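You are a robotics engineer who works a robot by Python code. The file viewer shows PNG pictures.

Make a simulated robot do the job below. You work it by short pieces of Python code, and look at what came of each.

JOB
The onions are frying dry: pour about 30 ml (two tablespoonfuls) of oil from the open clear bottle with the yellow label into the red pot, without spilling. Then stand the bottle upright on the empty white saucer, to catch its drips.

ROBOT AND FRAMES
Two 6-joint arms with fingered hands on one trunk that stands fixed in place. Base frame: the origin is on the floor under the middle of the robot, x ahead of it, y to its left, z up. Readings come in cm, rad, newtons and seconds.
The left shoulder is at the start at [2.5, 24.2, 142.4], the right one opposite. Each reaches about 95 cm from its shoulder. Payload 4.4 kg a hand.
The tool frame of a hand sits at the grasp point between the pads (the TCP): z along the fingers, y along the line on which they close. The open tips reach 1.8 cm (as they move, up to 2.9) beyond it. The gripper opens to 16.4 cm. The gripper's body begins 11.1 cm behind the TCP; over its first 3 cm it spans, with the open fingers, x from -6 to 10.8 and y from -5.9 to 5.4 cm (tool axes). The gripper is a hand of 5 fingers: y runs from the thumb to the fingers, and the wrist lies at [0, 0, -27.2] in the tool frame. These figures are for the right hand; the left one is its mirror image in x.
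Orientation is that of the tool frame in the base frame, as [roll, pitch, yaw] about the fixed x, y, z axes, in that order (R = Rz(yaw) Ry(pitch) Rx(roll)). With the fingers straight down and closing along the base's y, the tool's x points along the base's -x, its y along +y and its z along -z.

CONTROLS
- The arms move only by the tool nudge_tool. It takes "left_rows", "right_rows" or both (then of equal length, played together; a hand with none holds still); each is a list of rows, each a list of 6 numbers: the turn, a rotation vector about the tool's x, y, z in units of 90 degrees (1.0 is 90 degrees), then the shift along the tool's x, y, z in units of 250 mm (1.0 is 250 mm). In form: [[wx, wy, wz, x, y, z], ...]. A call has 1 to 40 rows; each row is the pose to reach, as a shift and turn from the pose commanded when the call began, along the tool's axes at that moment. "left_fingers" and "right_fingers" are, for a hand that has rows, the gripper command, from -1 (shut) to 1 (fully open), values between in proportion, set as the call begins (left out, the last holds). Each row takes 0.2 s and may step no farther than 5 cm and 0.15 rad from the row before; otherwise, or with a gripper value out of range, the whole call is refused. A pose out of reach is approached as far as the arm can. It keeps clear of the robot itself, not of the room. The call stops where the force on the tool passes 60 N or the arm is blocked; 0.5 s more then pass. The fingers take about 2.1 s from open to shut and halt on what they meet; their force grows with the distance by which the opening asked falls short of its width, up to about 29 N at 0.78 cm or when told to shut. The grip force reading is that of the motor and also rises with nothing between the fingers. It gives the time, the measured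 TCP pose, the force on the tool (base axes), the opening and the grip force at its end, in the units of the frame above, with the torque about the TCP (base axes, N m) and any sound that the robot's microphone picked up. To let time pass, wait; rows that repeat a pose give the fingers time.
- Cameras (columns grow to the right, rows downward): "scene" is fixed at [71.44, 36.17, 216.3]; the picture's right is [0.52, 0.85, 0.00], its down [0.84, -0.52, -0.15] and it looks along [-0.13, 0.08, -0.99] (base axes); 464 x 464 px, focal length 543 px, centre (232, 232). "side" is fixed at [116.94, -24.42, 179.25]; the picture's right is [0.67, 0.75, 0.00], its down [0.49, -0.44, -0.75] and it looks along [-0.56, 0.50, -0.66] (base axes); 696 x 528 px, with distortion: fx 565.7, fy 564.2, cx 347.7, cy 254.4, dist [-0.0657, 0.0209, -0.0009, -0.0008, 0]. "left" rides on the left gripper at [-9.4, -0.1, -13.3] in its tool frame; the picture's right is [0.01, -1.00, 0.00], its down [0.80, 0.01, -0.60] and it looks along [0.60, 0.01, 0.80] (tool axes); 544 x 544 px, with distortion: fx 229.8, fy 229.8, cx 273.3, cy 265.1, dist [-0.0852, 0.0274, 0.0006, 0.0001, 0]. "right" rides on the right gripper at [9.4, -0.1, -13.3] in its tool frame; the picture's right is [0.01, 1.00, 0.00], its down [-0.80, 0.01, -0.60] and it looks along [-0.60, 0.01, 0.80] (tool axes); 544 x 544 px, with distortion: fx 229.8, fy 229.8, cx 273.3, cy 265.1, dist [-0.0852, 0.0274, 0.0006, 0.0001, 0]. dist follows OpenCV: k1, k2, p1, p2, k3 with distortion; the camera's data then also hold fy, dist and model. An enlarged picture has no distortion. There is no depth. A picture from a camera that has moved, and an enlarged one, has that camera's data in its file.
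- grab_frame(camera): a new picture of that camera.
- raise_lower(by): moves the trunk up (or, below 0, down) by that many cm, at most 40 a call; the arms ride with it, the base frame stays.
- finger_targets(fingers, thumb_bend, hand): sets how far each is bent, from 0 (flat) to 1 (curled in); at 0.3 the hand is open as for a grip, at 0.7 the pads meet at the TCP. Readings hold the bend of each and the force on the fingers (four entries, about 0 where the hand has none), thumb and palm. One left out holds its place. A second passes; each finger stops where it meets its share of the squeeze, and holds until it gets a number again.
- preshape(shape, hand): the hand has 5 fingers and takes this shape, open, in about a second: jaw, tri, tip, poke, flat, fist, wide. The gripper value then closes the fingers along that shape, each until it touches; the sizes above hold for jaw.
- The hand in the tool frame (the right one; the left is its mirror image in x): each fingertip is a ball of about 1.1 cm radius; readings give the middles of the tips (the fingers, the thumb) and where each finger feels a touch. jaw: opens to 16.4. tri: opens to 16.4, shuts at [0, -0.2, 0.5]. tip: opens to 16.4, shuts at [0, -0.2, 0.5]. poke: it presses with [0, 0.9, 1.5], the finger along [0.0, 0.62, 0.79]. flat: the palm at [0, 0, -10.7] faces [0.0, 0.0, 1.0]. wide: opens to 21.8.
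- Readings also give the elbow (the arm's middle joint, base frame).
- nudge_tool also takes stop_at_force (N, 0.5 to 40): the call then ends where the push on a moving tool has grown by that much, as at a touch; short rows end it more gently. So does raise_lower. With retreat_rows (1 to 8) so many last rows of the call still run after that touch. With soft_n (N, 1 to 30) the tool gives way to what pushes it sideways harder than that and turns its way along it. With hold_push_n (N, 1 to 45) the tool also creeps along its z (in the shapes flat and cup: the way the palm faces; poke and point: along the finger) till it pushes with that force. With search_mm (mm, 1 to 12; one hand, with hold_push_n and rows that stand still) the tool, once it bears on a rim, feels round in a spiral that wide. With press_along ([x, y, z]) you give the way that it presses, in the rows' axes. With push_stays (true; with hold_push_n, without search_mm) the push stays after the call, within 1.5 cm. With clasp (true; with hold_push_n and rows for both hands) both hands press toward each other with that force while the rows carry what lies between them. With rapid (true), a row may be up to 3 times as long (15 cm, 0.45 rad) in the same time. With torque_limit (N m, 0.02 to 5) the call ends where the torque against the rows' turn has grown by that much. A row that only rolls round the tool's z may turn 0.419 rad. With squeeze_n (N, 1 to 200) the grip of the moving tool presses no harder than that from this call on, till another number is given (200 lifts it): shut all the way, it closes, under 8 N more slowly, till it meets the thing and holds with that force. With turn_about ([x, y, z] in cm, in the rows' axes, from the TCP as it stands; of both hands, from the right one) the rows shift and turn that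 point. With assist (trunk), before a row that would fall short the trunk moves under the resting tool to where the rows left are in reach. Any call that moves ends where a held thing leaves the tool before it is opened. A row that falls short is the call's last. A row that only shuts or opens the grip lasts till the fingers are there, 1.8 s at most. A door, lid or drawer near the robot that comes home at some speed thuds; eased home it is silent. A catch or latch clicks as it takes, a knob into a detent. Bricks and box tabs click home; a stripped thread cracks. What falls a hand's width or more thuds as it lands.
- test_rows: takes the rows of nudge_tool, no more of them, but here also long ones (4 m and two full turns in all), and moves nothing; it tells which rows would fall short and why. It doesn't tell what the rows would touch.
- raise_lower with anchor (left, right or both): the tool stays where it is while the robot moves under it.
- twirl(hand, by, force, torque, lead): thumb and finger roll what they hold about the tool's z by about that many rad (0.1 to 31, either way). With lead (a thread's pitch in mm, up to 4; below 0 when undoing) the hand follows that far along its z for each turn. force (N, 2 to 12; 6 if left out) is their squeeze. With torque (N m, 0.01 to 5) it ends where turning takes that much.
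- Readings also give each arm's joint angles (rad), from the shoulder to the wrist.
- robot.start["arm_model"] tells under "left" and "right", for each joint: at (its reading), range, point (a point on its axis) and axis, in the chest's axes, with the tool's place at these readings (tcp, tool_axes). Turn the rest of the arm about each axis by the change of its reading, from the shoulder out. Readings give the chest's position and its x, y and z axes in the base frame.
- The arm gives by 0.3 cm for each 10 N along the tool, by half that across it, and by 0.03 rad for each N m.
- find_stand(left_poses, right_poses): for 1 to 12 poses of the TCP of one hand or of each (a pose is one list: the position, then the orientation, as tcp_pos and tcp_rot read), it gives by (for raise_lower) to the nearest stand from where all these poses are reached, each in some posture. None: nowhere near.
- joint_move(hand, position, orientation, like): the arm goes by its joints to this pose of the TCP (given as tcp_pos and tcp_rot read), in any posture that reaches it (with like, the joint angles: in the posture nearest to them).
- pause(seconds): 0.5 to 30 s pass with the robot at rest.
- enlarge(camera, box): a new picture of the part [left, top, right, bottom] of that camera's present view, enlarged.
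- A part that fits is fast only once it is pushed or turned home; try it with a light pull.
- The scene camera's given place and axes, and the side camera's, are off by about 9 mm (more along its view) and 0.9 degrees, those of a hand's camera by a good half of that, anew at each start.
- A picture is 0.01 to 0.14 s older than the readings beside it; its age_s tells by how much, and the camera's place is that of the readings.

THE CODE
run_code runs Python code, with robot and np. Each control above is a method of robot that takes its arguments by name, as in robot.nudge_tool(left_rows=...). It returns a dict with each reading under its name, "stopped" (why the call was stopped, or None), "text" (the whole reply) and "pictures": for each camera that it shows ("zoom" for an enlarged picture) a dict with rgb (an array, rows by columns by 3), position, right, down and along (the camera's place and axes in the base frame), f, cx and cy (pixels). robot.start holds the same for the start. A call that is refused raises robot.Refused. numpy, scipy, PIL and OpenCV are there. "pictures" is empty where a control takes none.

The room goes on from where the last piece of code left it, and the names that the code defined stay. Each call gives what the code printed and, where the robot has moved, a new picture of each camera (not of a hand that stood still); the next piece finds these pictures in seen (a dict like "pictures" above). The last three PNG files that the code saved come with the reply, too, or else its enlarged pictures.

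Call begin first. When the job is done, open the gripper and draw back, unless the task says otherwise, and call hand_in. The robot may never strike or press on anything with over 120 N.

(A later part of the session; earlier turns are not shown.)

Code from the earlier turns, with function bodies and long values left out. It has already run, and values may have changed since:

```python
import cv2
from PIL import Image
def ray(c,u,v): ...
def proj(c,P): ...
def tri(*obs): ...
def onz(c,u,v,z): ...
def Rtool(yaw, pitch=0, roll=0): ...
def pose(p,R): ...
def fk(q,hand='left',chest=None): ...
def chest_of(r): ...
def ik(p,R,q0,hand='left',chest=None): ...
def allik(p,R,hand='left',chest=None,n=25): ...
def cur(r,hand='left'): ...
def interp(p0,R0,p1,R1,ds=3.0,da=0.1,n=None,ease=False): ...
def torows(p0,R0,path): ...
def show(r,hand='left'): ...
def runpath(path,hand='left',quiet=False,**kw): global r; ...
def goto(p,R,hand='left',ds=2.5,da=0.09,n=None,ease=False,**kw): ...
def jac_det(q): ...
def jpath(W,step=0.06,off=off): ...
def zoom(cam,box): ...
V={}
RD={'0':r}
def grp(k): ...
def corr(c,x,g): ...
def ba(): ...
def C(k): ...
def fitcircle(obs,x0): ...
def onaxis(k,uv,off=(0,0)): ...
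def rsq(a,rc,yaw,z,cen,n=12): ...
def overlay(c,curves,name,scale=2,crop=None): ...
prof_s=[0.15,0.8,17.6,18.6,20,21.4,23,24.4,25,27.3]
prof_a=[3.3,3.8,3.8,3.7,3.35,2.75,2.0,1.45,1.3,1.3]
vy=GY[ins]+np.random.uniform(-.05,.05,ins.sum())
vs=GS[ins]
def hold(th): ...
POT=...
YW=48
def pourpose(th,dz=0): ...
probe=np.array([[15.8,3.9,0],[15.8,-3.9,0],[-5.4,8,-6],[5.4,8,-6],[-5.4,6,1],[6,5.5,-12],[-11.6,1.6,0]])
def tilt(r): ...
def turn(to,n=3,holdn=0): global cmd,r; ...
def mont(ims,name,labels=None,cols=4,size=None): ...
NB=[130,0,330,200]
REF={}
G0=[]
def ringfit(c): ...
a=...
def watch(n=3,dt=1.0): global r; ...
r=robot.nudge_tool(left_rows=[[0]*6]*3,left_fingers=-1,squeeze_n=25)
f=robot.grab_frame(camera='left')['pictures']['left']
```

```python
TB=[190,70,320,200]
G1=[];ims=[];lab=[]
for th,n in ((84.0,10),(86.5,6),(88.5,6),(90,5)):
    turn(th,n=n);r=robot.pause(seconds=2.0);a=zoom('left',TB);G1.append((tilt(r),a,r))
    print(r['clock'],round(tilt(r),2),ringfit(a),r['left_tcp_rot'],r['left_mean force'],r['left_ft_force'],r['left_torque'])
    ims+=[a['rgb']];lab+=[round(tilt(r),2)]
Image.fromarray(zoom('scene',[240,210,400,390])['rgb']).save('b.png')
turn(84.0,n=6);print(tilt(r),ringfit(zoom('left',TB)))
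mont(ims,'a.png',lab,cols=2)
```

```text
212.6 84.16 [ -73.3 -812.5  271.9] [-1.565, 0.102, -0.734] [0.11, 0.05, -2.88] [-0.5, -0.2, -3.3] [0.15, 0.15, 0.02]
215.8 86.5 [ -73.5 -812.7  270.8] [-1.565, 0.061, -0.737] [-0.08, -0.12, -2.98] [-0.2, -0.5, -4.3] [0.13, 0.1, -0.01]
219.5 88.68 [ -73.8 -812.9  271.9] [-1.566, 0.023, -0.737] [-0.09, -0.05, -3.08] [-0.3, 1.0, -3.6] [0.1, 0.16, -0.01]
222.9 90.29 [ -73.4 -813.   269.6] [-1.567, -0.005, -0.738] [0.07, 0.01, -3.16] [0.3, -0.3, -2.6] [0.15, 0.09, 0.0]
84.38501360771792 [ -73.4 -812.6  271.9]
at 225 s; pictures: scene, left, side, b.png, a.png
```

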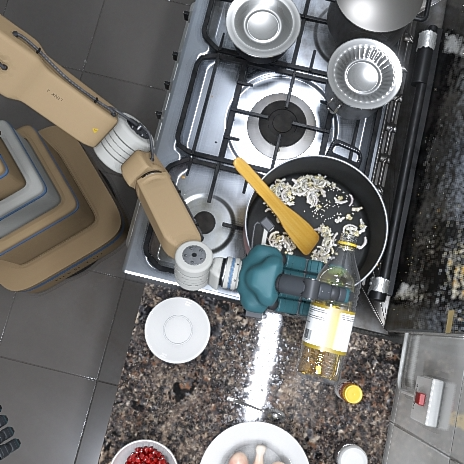

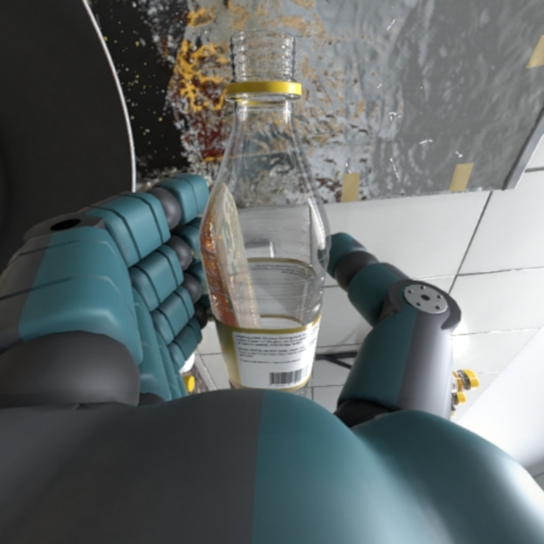

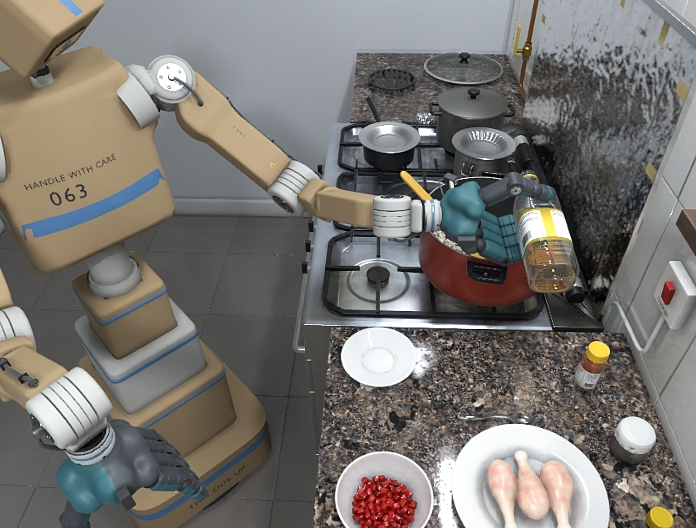

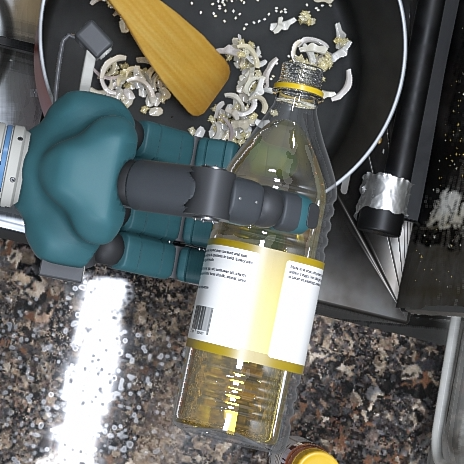

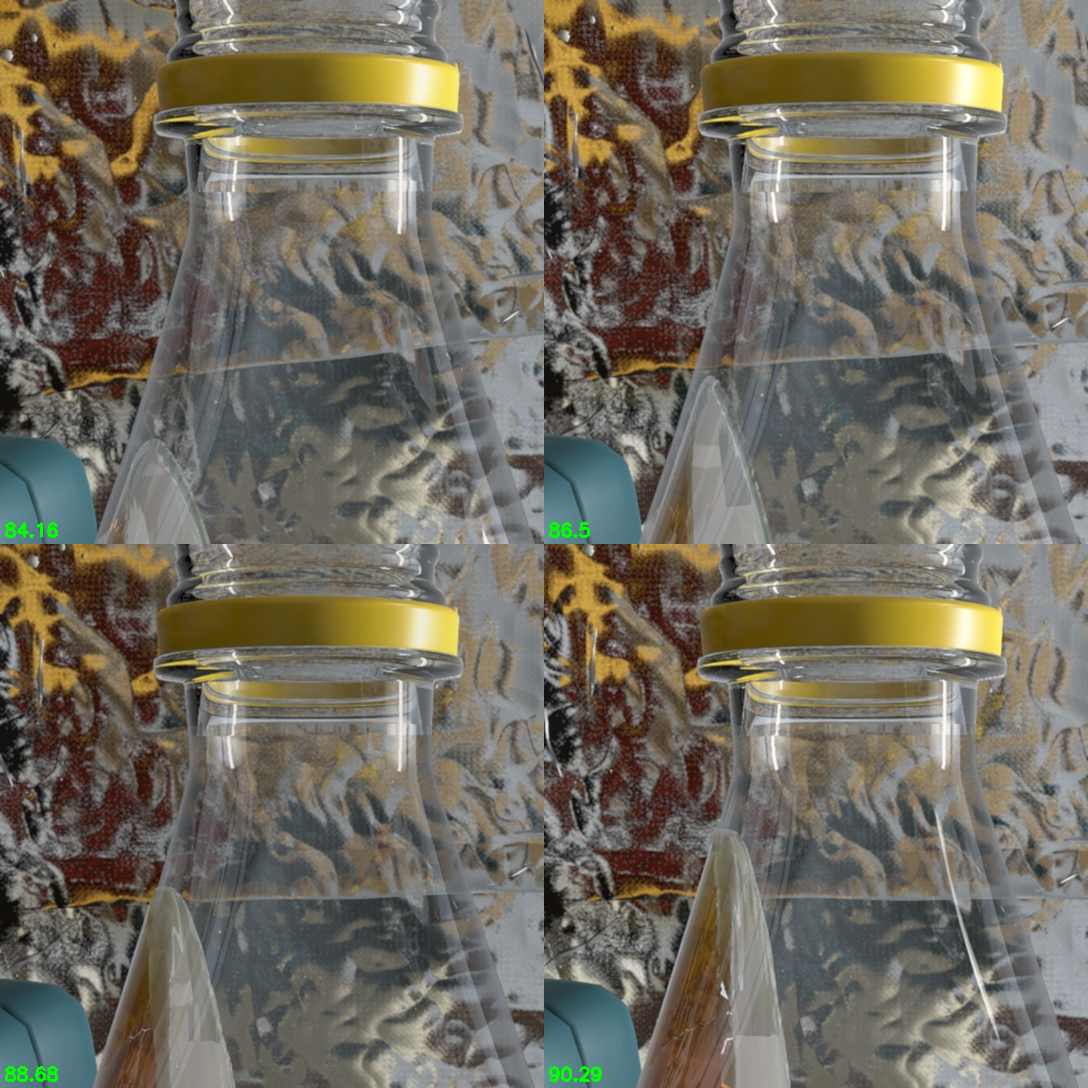

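```python
SB=[130,0,320,150]
def pulse(th,dur,back=88.0,nshots=4,scene=True):
    global r
    ims=[];lab=[]
    turn(90.0,n=8,holdn=3)
    turn(th,n=4);t0=r['clock'];tl=tilt(r);print('at',t0,round(tl,2))
    for i in range(nshots):
        r=robot.pause(seconds=max(0.5,dur/nshots));a=zoom('left',SB);ims.append(a['rgb']);lab.append('%.1f %.2f'%(r['clock']-t0,tilt(r)))
        print(r['clock'],round(tilt(r),2),r['left_mean force'],[l for l in r['text'].split('\n') if 'sound' in l or 'hear' in l])
    if scene: s=zoom('scene',[290,185,400,295]);Image.fromarray(s['rgb']).save('b.png')
    turn(back,n=3);print('back',r['clock'],round(tilt(r),2))
    mont(ims,'a.png',lab,cols=2)
pulse(91.3,2.0)
turn(84,n=4)
```

```text
at 229.0 91.32
229.7 91.49 [-0.09, 0.22, -2.95] []
230.6 91.49 [0.04, -0.14, -2.89] []
231.1 91.49 [-0.34, -0.15, -3.2] []
231.7 91.49 [0.3, -0.31, -3.01] []
back 232.5 88.11
at 235 s; pictures: scene, side, b.png, a.png
```

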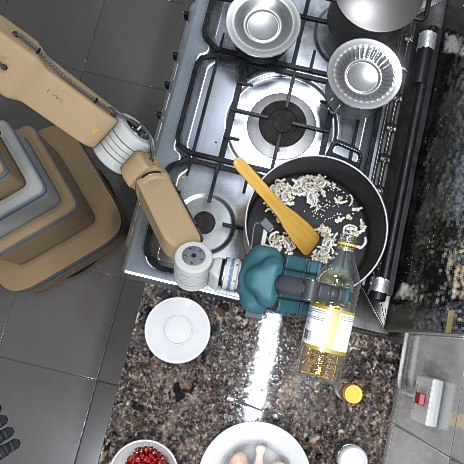

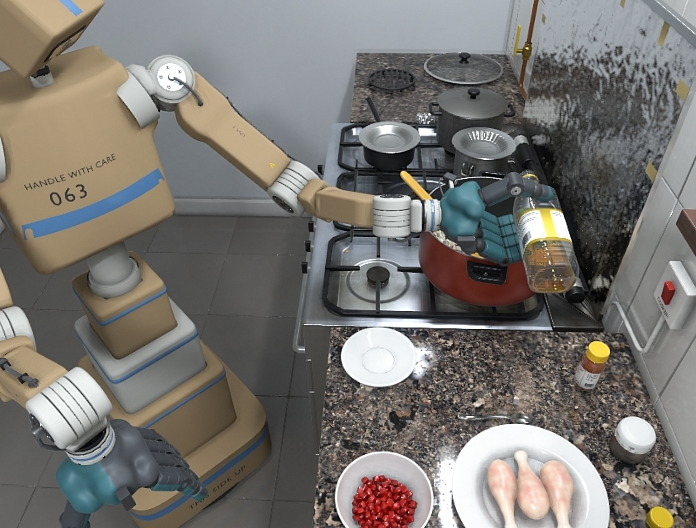

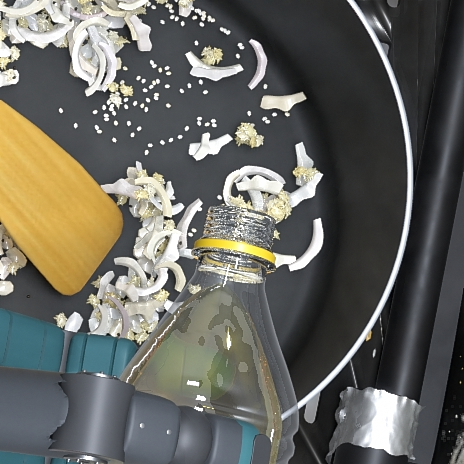

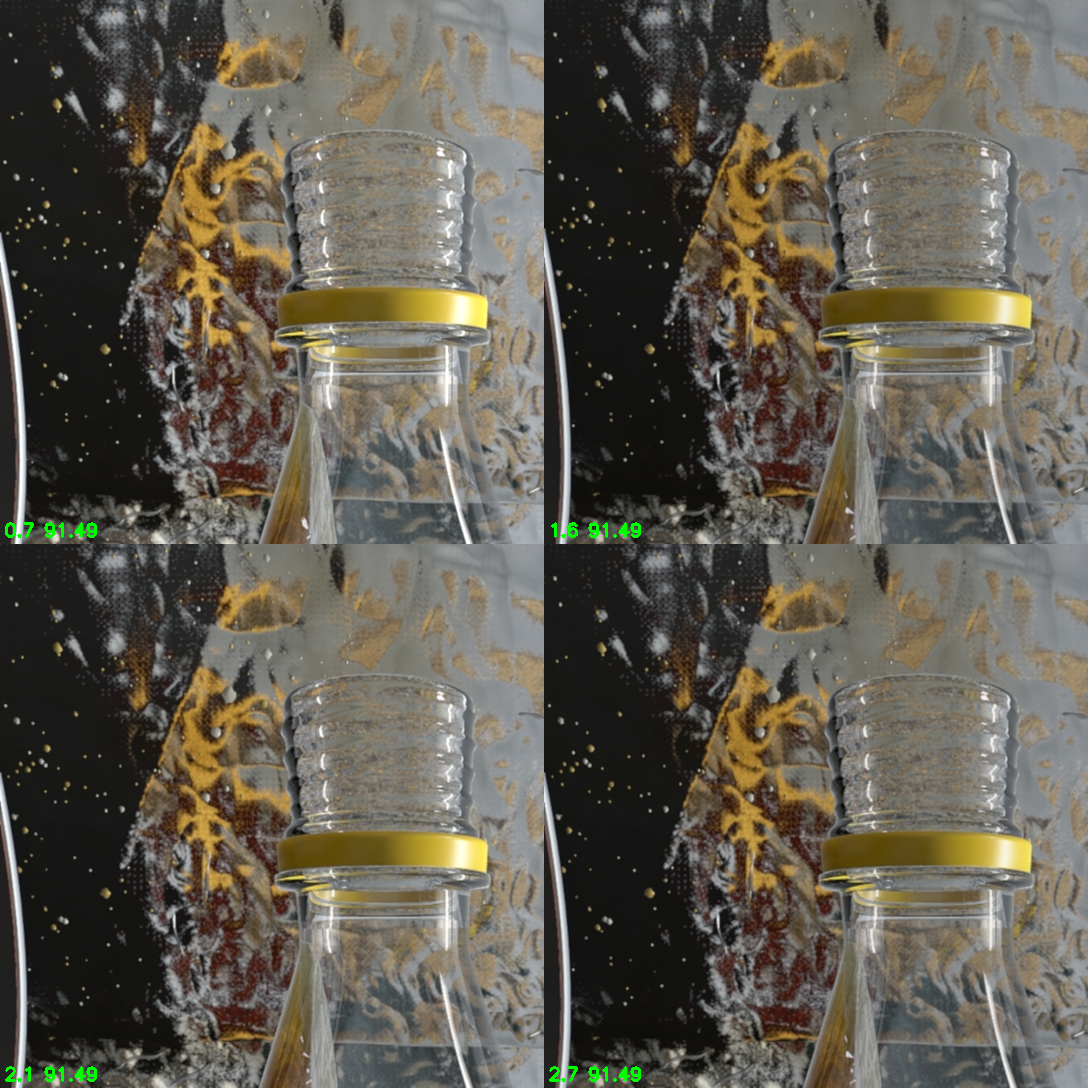

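```python
pulse(92.0,2.0)
turn(84,n=4)
```

```text
at 239.0 92.18
239.7 92.18 [-0.06, 0.21, -2.92] []
240.2 92.18 [0.23, 0.08, -2.79] []
240.7 92.18 [-0.37, -0.33, -3.15] []
241.2 92.18 [-0.17, -0.04, -3.12] []
back 242.2 88.34
at 244 s; pictures: scene, side, b.png, a.png
```

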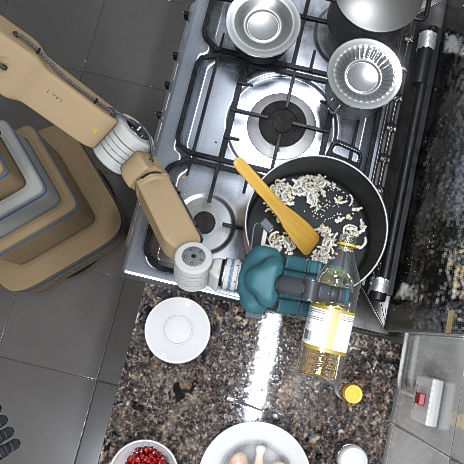

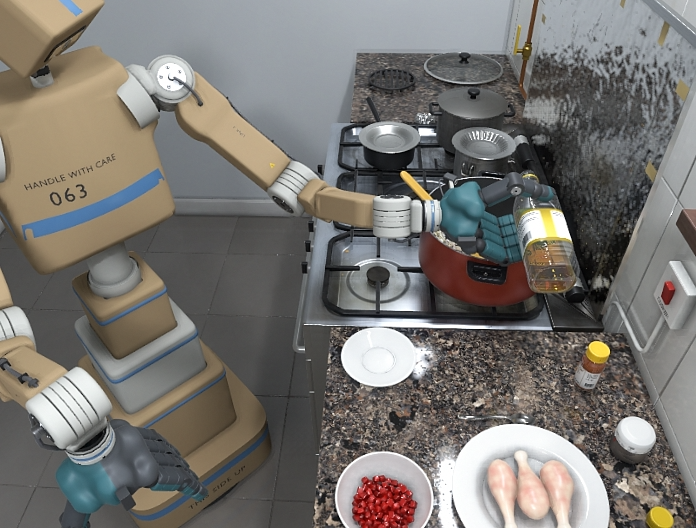

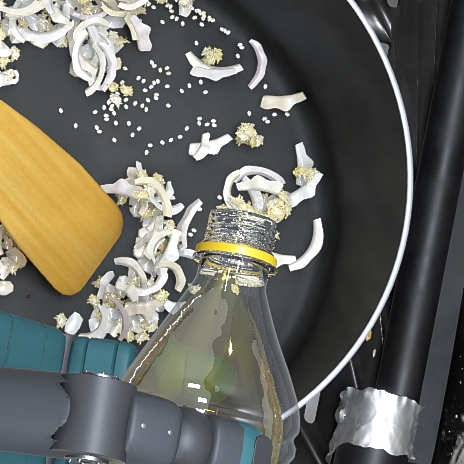

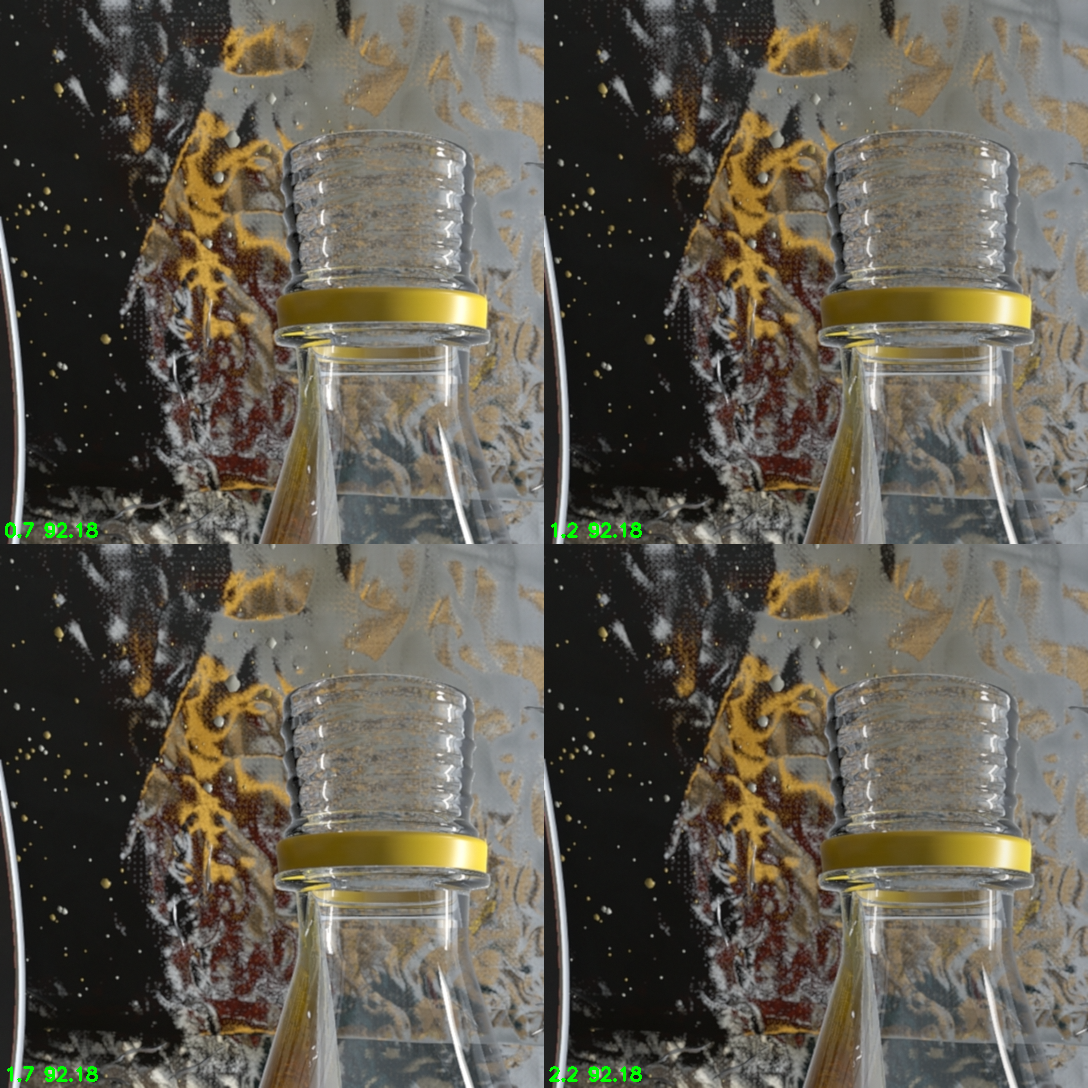

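```python
pulse(92.7,2.0)
turn(84,n=4)
```

```text
at 248.2 92.69
248.8 92.69 [-0.29, 0.16, -3.13] []
249.8 92.86 [-0.06, 0.15, -2.92] []
250.8 92.92 [-0.12, 0.06, -3.05] []
251.7 92.92 [-0.31, 0.06, -3.26] []
back 253.4 88.05
at 255 s; pictures: scene, side, b.png, a.png
```

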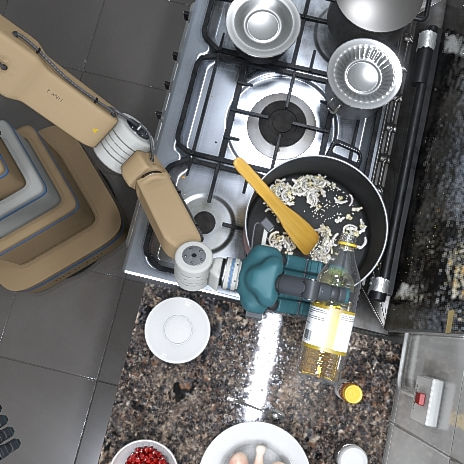

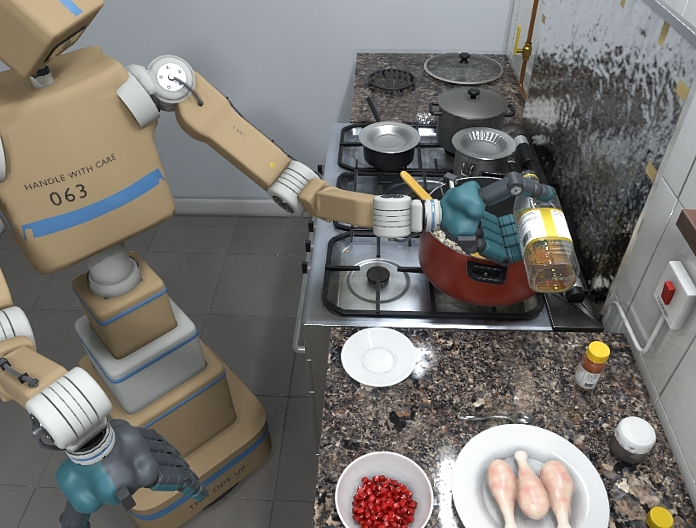

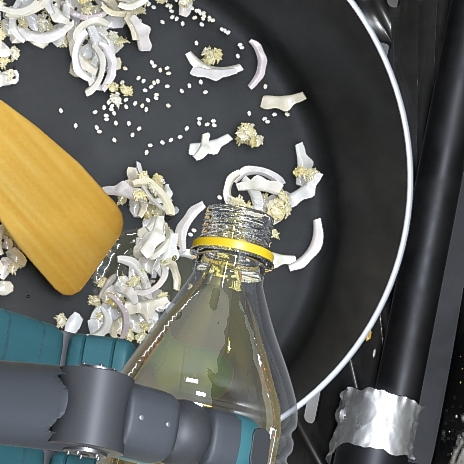

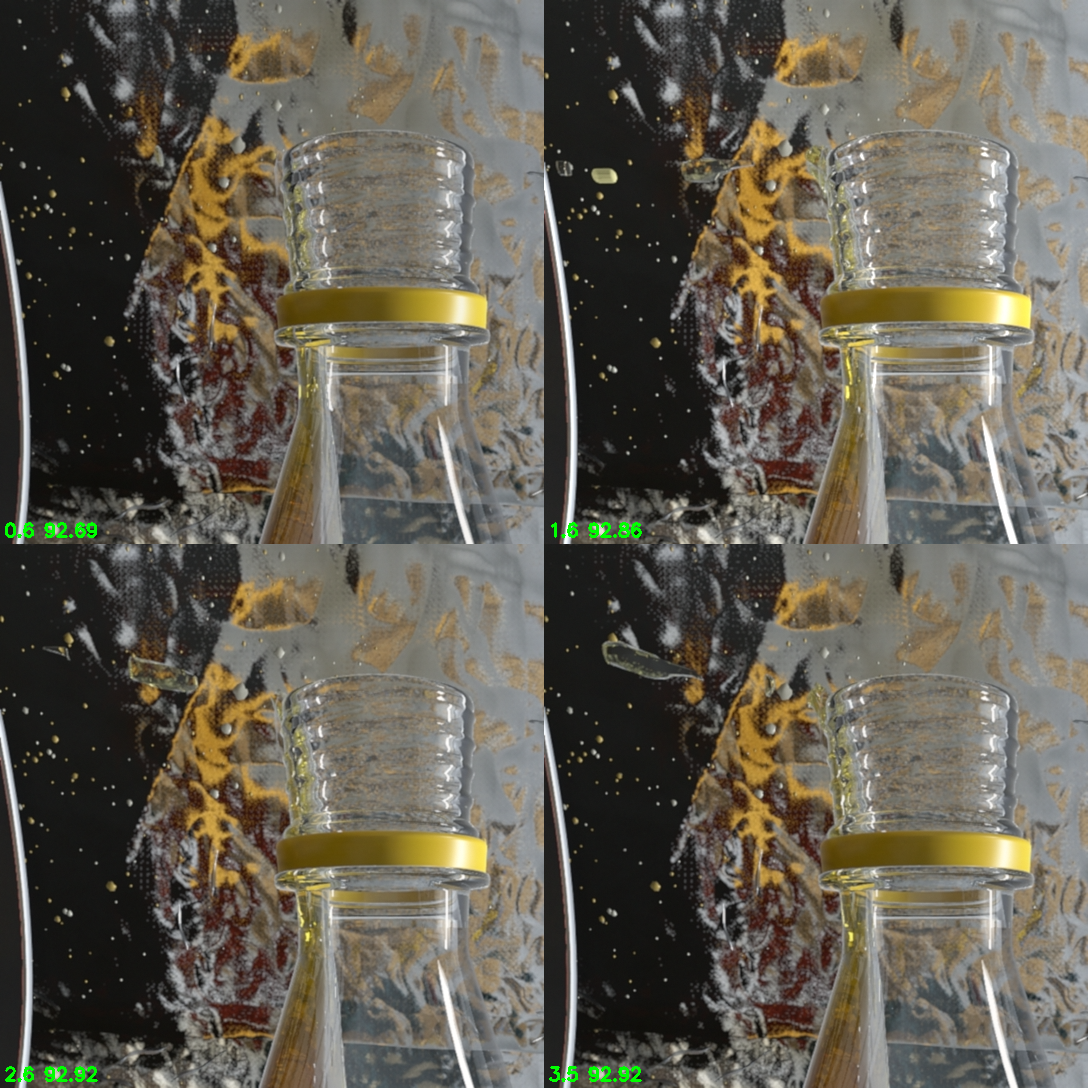

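```python
r=robot.pause(seconds=30);print(r['clock'],round(tilt(r),2),r['left_mean force'],r['left_finger forces'])
def gauge(name):
    global r
    out=[];ims=[];lab=[]
    for i,(th,n) in enumerate(((86.5,6),(88.5,6),(90,5))):
        turn(th,n=n);r=robot.pause(seconds=2.0);a=zoom('left',TB);out.append((tilt(r),a,r))
        print(r['clock'],round(tilt(r),2),ringfit(a),r['left_mean force'])
    turn(84.0,n=6)
    ims=[g[1]['rgb'][200:,60:330] for g in G1[1:]]+[g[1]['rgb'][200:,60:330] for g in out]
    lab=[round(g[0],2) for g in G1[1:]+out]
    mont(ims,name,lab,cols=3,size=(405,516))
    return out
G2=gauge('a.png')
Image.fromarray(zoom('scene',[290,195,370,275])['rgb']).save('b.png')
```

```text
288.7 84.27 [-0.01, -0.01, -2.99] [0.0, 9.7, 9.1, 8.2, 23.7, 0.1]
292.2 86.28 [ -74.8 -813.2  271.9] [-0.02, 0.08, -2.94]
295.7 88.51 [ -75.1 -813.3  270.8] [0.09, -0.14, -2.98]
299.3 90.29 [ -75.5 -813.4  273. ] [-0.02, -0.11, -2.92]
at 302 s; pictures: scene, side, a.png, b.png
```

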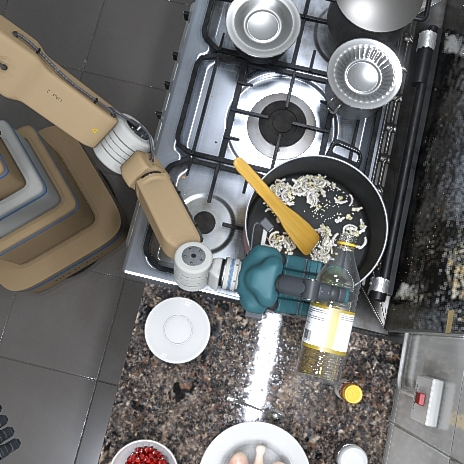

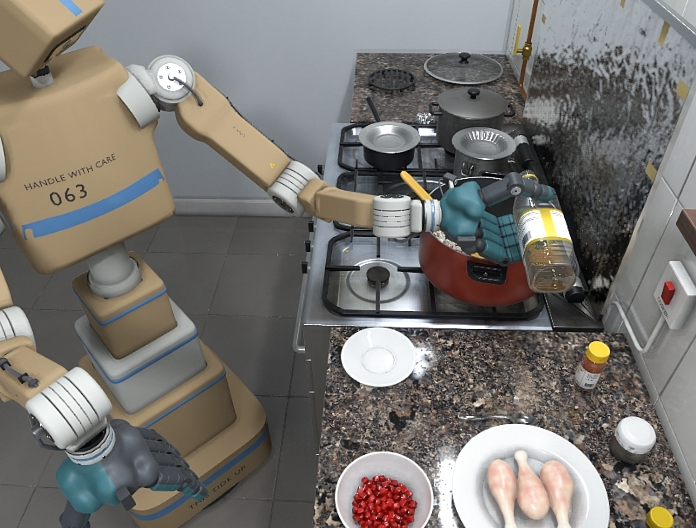

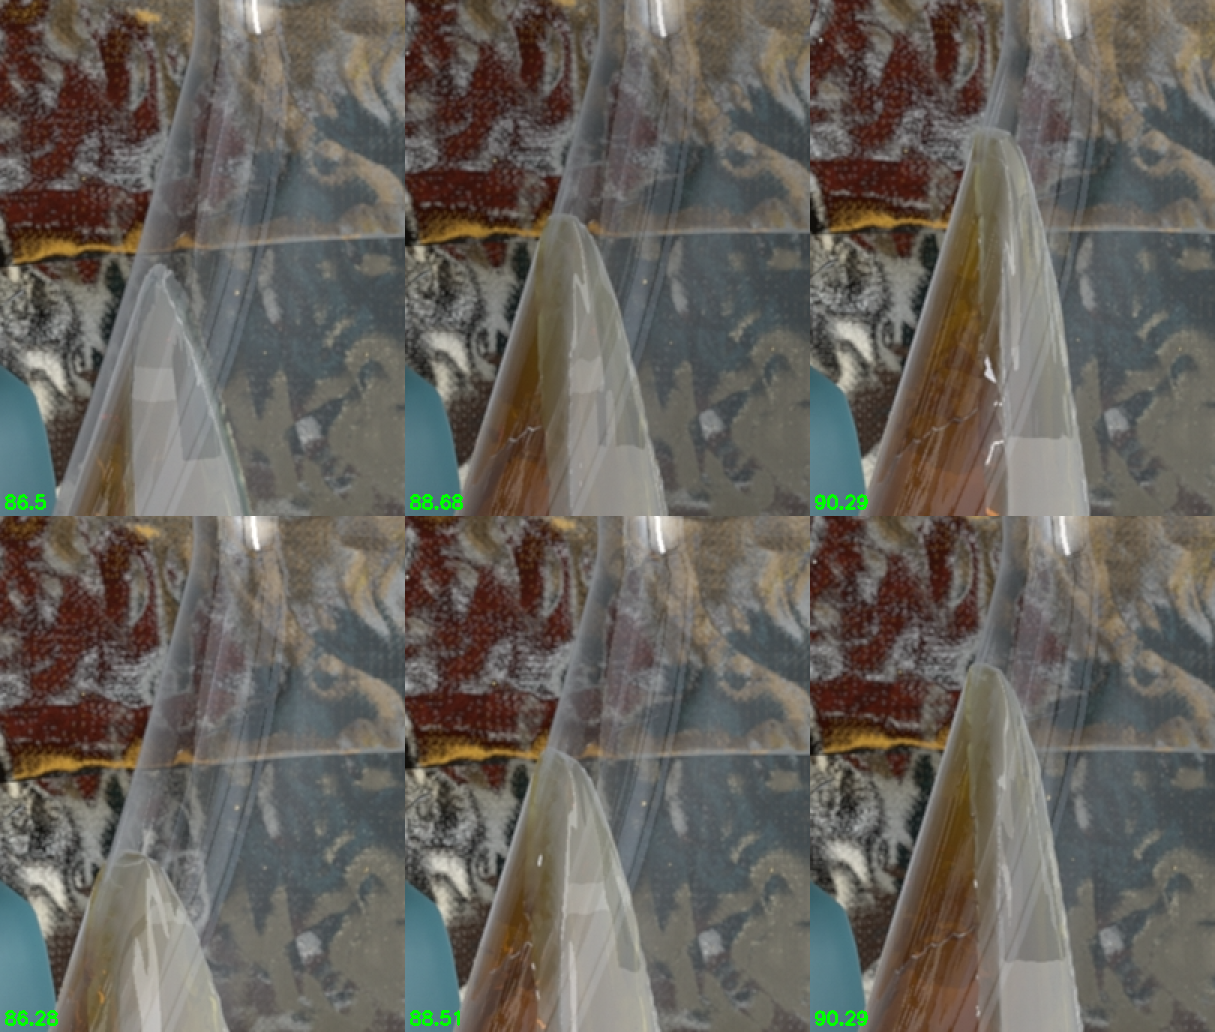

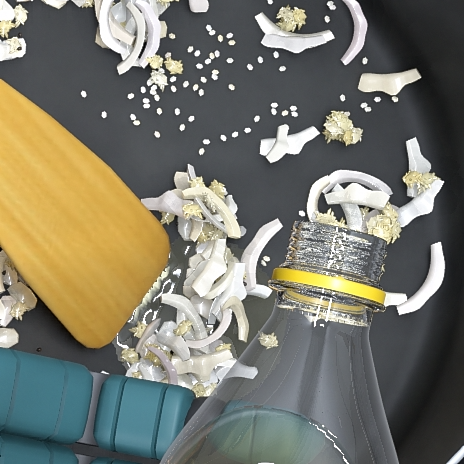

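```python
pulse(93.0,2.4,scene=False)
turn(84,n=4)
r=robot.pause(seconds=2)
r=robot.pause(seconds=30);print(r['clock'],round(tilt(r),2),r['left_mean force'],r['left_finger forces'])
G3=gauge('c.png')
Image.fromarray(zoom('scene',[290,195,370,275])['rgb']).save('b.png')
```

```text
at 306.4 93.27
307.1 93.27 [-0.1, 0.04, -2.76] []
308.2 93.27 [-0.09, -0.08, -2.93] []
309.2 93.27 [-0.22, 0.22, -2.82] []
310.2 93.27 [-0.09, 0.16, -2.79] []
back 311.6 88.28
345.8 84.56 [0.03, 0.01, -2.94] [0.1, 9.8, 9.1, 8.0, 23.8, 0.0]
349.5 86.85 [ -75.  -813.3  271.9] [0.03, 0.02, -2.85]
353.3 88.57 [ -75.1 -813.5  268.5] [-0.03, -0.06, -2.93]
356.8 90.34 [ -75.7 -813.6  269.6] [-0.03, -0.1, -2.67]
at 360 s; pictures: scene, side, a.png, c.png, b.png
```

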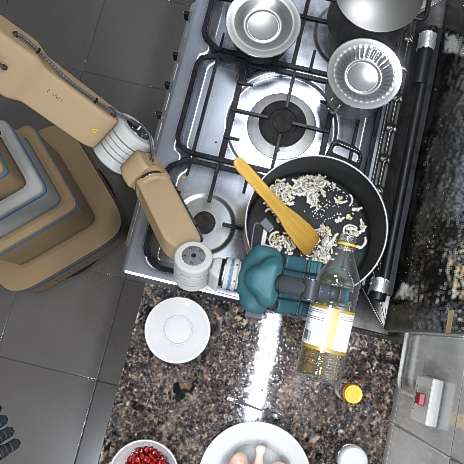

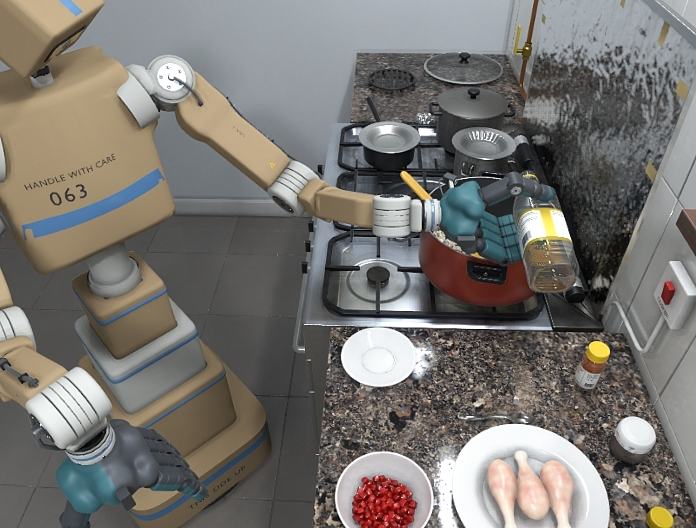

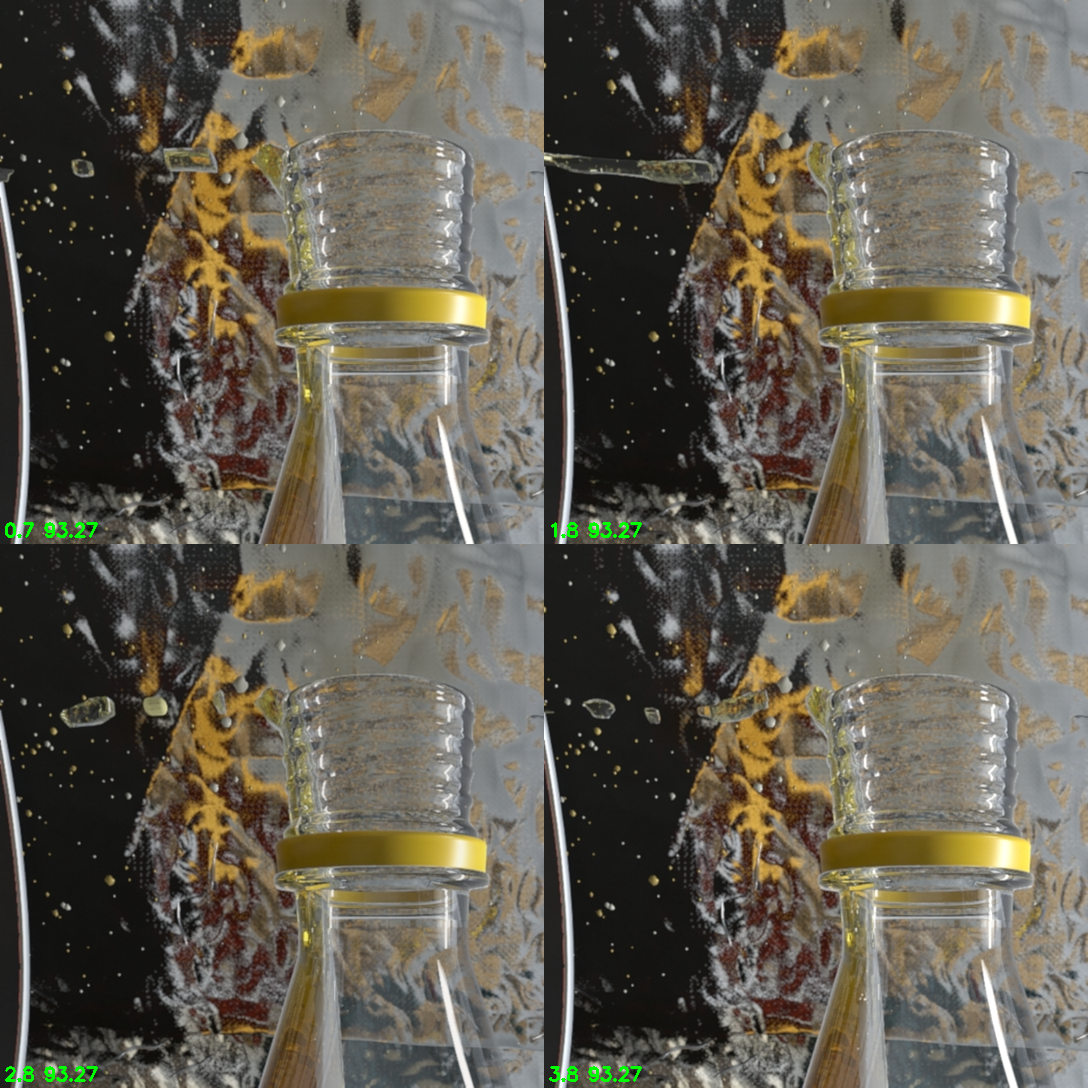

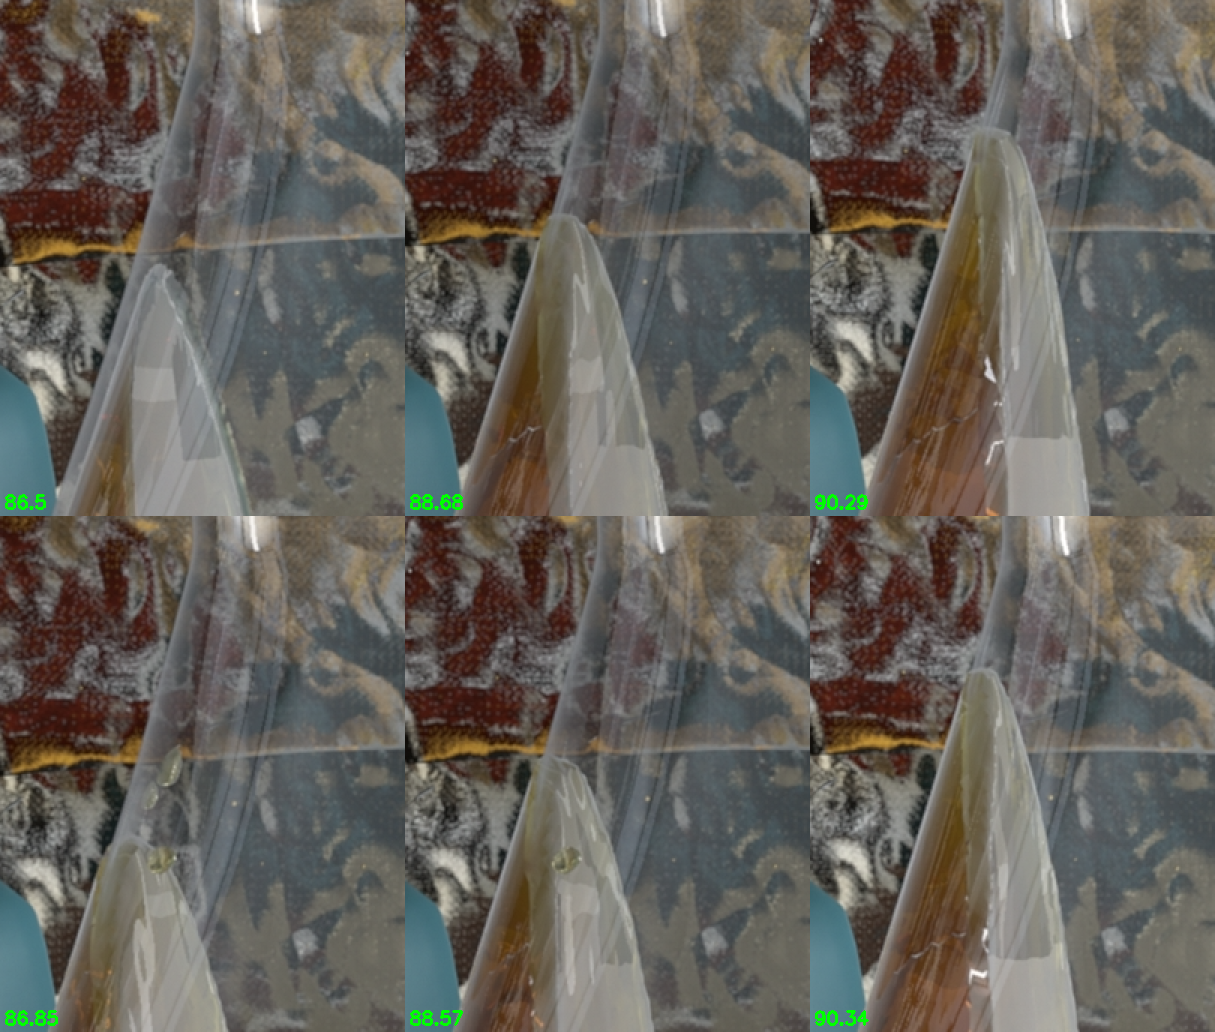

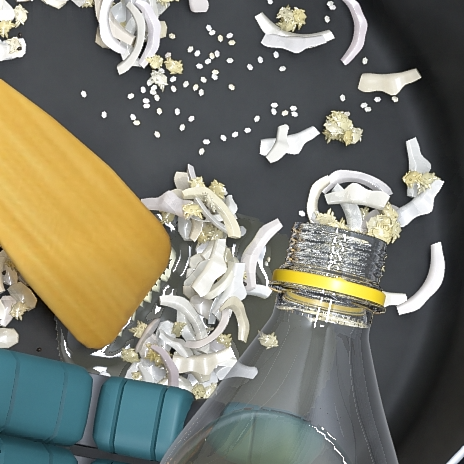

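```python
r=robot.pause(seconds=20);print('pre',r['clock'],round(tilt(r),2),r['left_mean force'])
pulse(93.35,4.0,scene=False)
turn(84,n=4)
r=robot.pause(seconds=2)
r=robot.pause(seconds=30);print(r['clock'],round(tilt(r),2),r['left_mean force'],r['left_finger forces'])
G4=gauge('c.png')
Image.fromarray(zoom('scene',[290,195,370,275])['rgb']).save('b.png')
```

```text
pre 380.3 84.33 [-0.01, 0.0, -2.99]
at 384.0 93.5
385.1 93.55 [-0.16, -0.03, -2.94] []
386.5 93.55 [-0.04, 0.39, -2.99] []
388.0 93.55 [-0.31, -0.1, -2.73] []
389.5 93.55 [0.08, 0.29, -2.83] []
back 391.0 87.82
425.0 84.44 [-0.05, 0.05, -2.81] [0.1, 9.9, 9.1, 7.8, 23.8, 0.1]
428.6 86.45 [ -75.5 -813.4  269.6] [-0.1, 0.03, -2.78]
432.8 88.68 [ -76.4 -813.6  270.8] [-0.16, -0.17, -2.94]
436.9 90.23 [ -76.2 -813.7  273. ] [0.01, 0.12, -2.77]
at 440 s; pictures: scene, side, a.png, c.png, b.png
```

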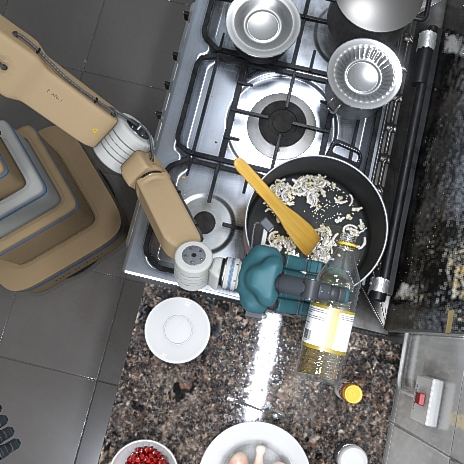

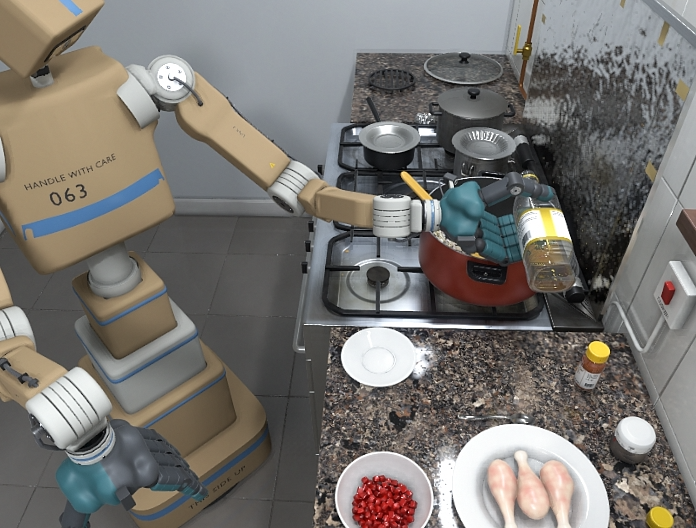

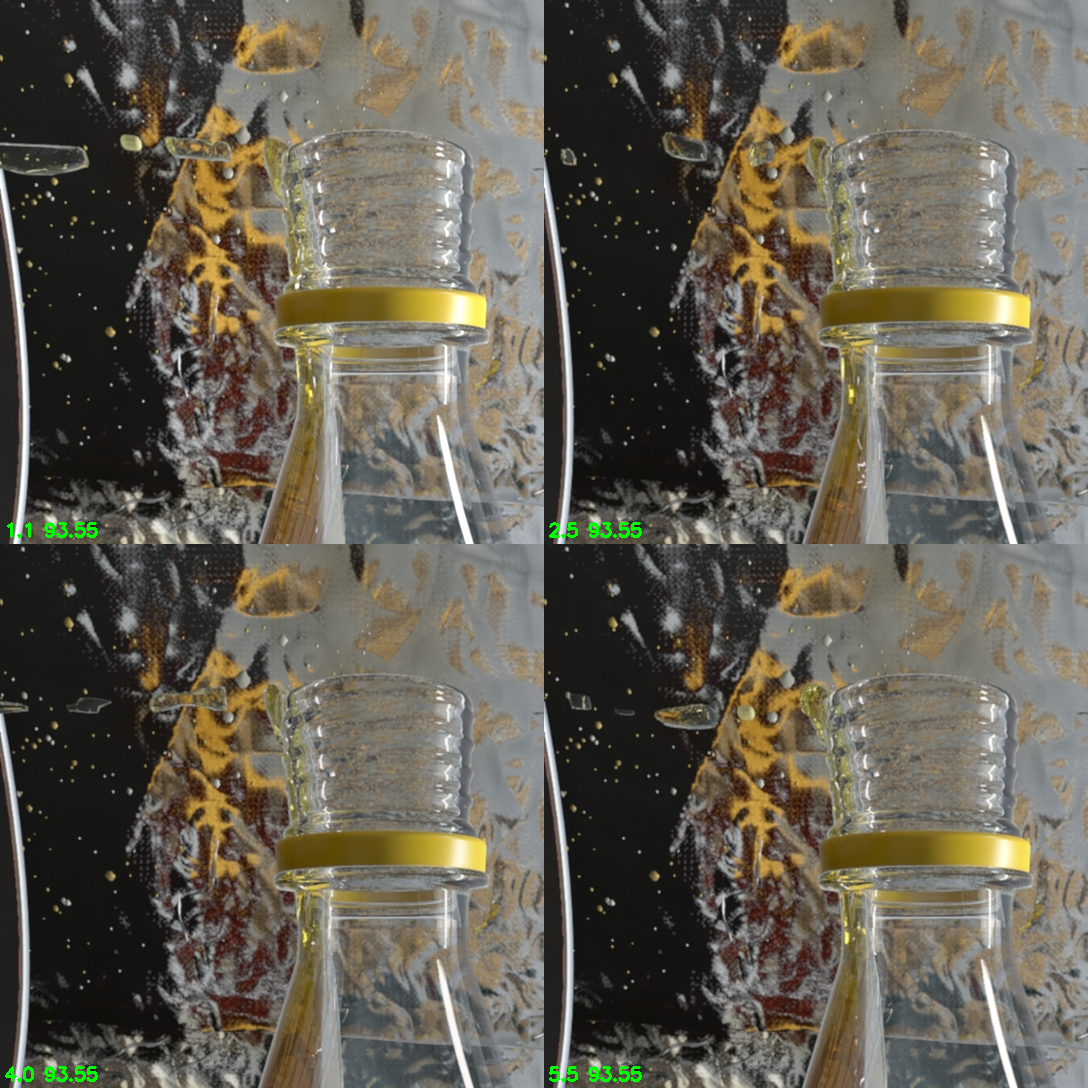

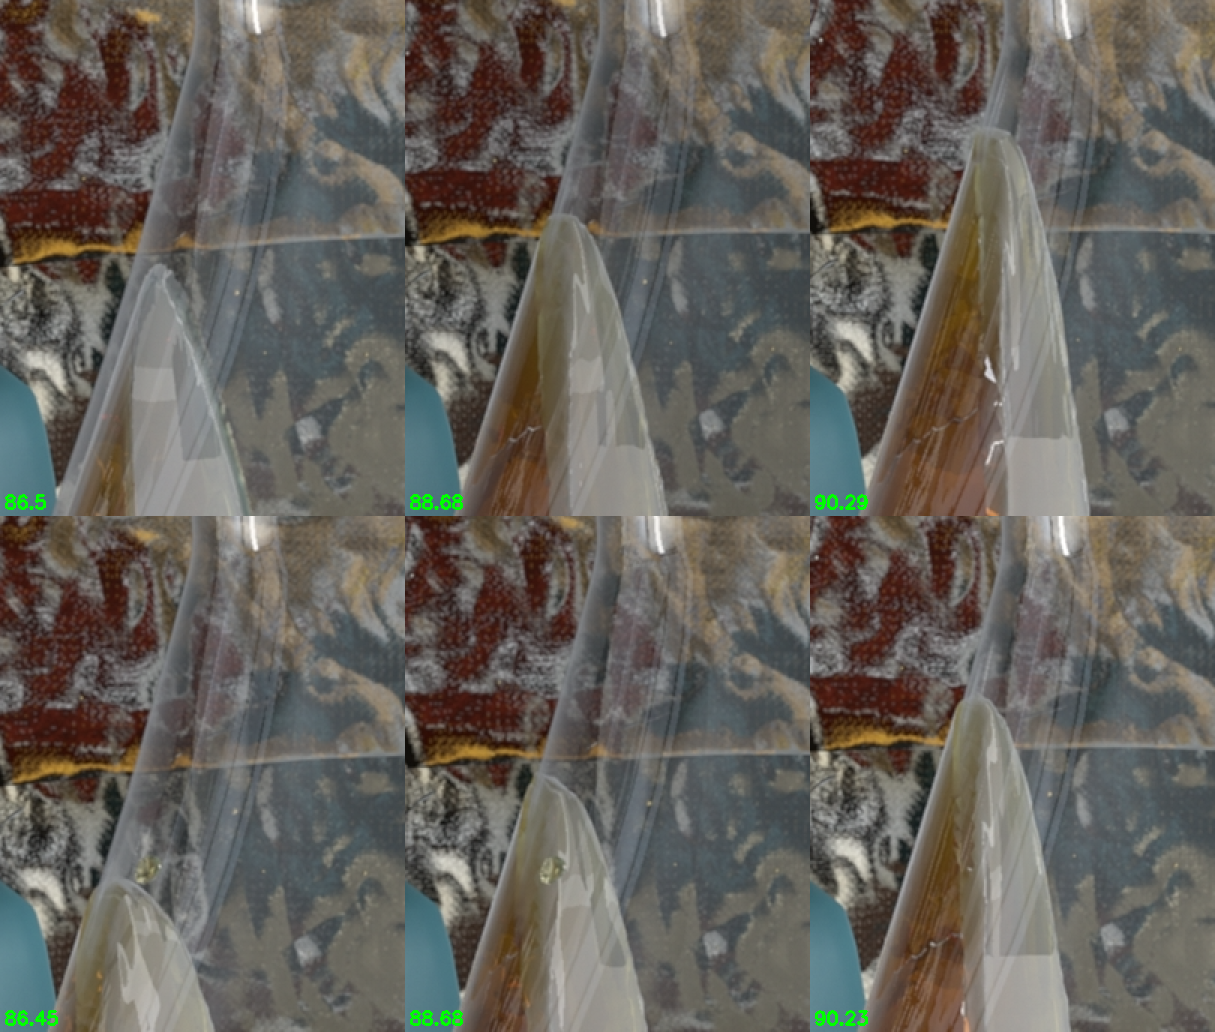

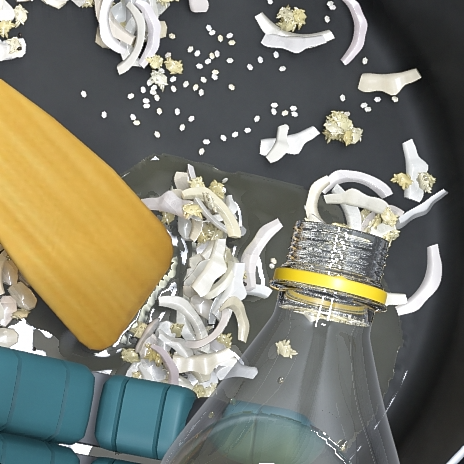

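```python
def vol_tip(th,s_tip):
    a=np.interp(s_tip,prof_s,prof_a);t=np.radians(th);h=vs*np.cos(t)-vy*np.sin(t)
    return (h<s_tip*np.cos(t)-a*np.sin(t)).sum()*1e-3
print('ml per degree at fixed tip',[round((vol_tip(88.5,s)-vol_tip(90.5,s))/2,1) for s in (23,23.5,24)])
p0,R0=cur(r)
pa,Ra=np.array([76,58,121.]),Rtool(YW,0,45);pb,Rb=np.array([73.5,56.5,123.5]),Rtool(YW-3,0,0)
path=interp(p0,R0,pa,Ra,n=20,ease=True)+interp(pa,Ra,pb,Rb,n=20,ease=True)
for p,R in path[::4]+[path[-1]]:
    Q=probe@R.T+p;print(p,'z',Q[:,2].round(1),'r',np.hypot(*(Q[:,:2]-POT[:2]).T).round(0))
t=robot.test_rows(left_rows=torows(p0,R0,path))['text'].split('\n')[0];print(t)
if 'every row' in t:
    runpath(path)
    r=robot.pause(seconds=3)
    r=robot.pause(seconds=30);show(r)
    V['L6z']=zoom('left',[200,230,340,400]);V['L6n']=zoom('left',[190,0,340,150]);RD['6']=r
    mont([V['L5z']['rgb'],V['L6z']['rgb'],V['L5n']['rgb'],V['L6n']['rgb']],'a.png',cols=2)
    V['sd6z']=zoom('side',[420,60,600,280]);Image.fromarray(V['sd6z']['rgb']).save('b.png')
```

```text
ml per degree at fixed tip [np.float64(33.4), np.float64(35.0), np.float64(36.9)]
[ 78.345  57.384 115.405] z [109.9 117.7 108.  106.9 110.  109.3 115. ] r [30. 31.  9. 19. 10. 21.  5.]
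[ 78.014  57.471 116.194] z [109.3 116.9 109.4 107.3 111.4 109.6 116.9] r [29. 31.  8. 18.  9. 21.  5.]
[ 77.365  57.642 117.745] z [108.2 115.4 112.4 108.3 114.2 110.4 120.7] r [27. 30.  6. 16.  8. 19.  5.]
[ 76.644  57.831 119.463] z [107.3 113.8 115.9 109.8 117.5 111.5 124.7] r [24. 29.  5. 13.  7. 17.  4.]
[ 76.129  57.966 120.693] z [107.1 112.8 118.5 111.2 120.  112.6 127.4] r [22. 27.  4. 12.  6. 16.  5.]
[ 75.985  57.991 121.015] z [107.  112.5 119.2 111.5 120.6 112.9 128.1] r [21. 27.  4. 11.  6. 16.  5.]
[ 75.634  57.78  121.366] z [106.6 111.4 120.6 112.1 121.9 113.2 129.5] r [19. 25.  4. 10.  6. 15.  5.]
[ 74.946  57.367 122.054] z [106.1 109.6 123.4 113.7 124.3 114.2 131.8] r [16. 23.  5.  8.  5. 14.  6.]
[ 74.183  56.91  122.817] z [106.5 108.2 126.4 115.8 126.8 115.7 133.8] r [12. 19.  5.  7.  6. 13.  8.]
[ 73.636  56.582 123.364] z [107.4 107.7 128.4 117.6 128.5 117.1 134.9] r [ 9. 16.  6.  6.  6. 13. 10.]
[ 73.5  56.5 123.5] z [107.7 107.7 128.9 118.1 128.9 117.5 135.1] r [ 8. 16.  6.  6.  6. 13. 10.]
every row is in reach
t 452.8 stop None pos [73.57, 56.57, 123.44] rot [1.347, 1.567, 2.135] F [0.0, 0.1, -3.1] None T [0.02, -0.02, -0.01] w 6.97 q [0.641, 0.616, 0.0, 1.62, 2.601, 1.145, -0.7]
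Traceback (most recent call last):
  File "code45", line 15, in <module>
    r=robot.pause(seconds=30);show(r)
Refused: the controller broke the call off; the robot may have moved
at 471 s; pictures: scene, left, side
```

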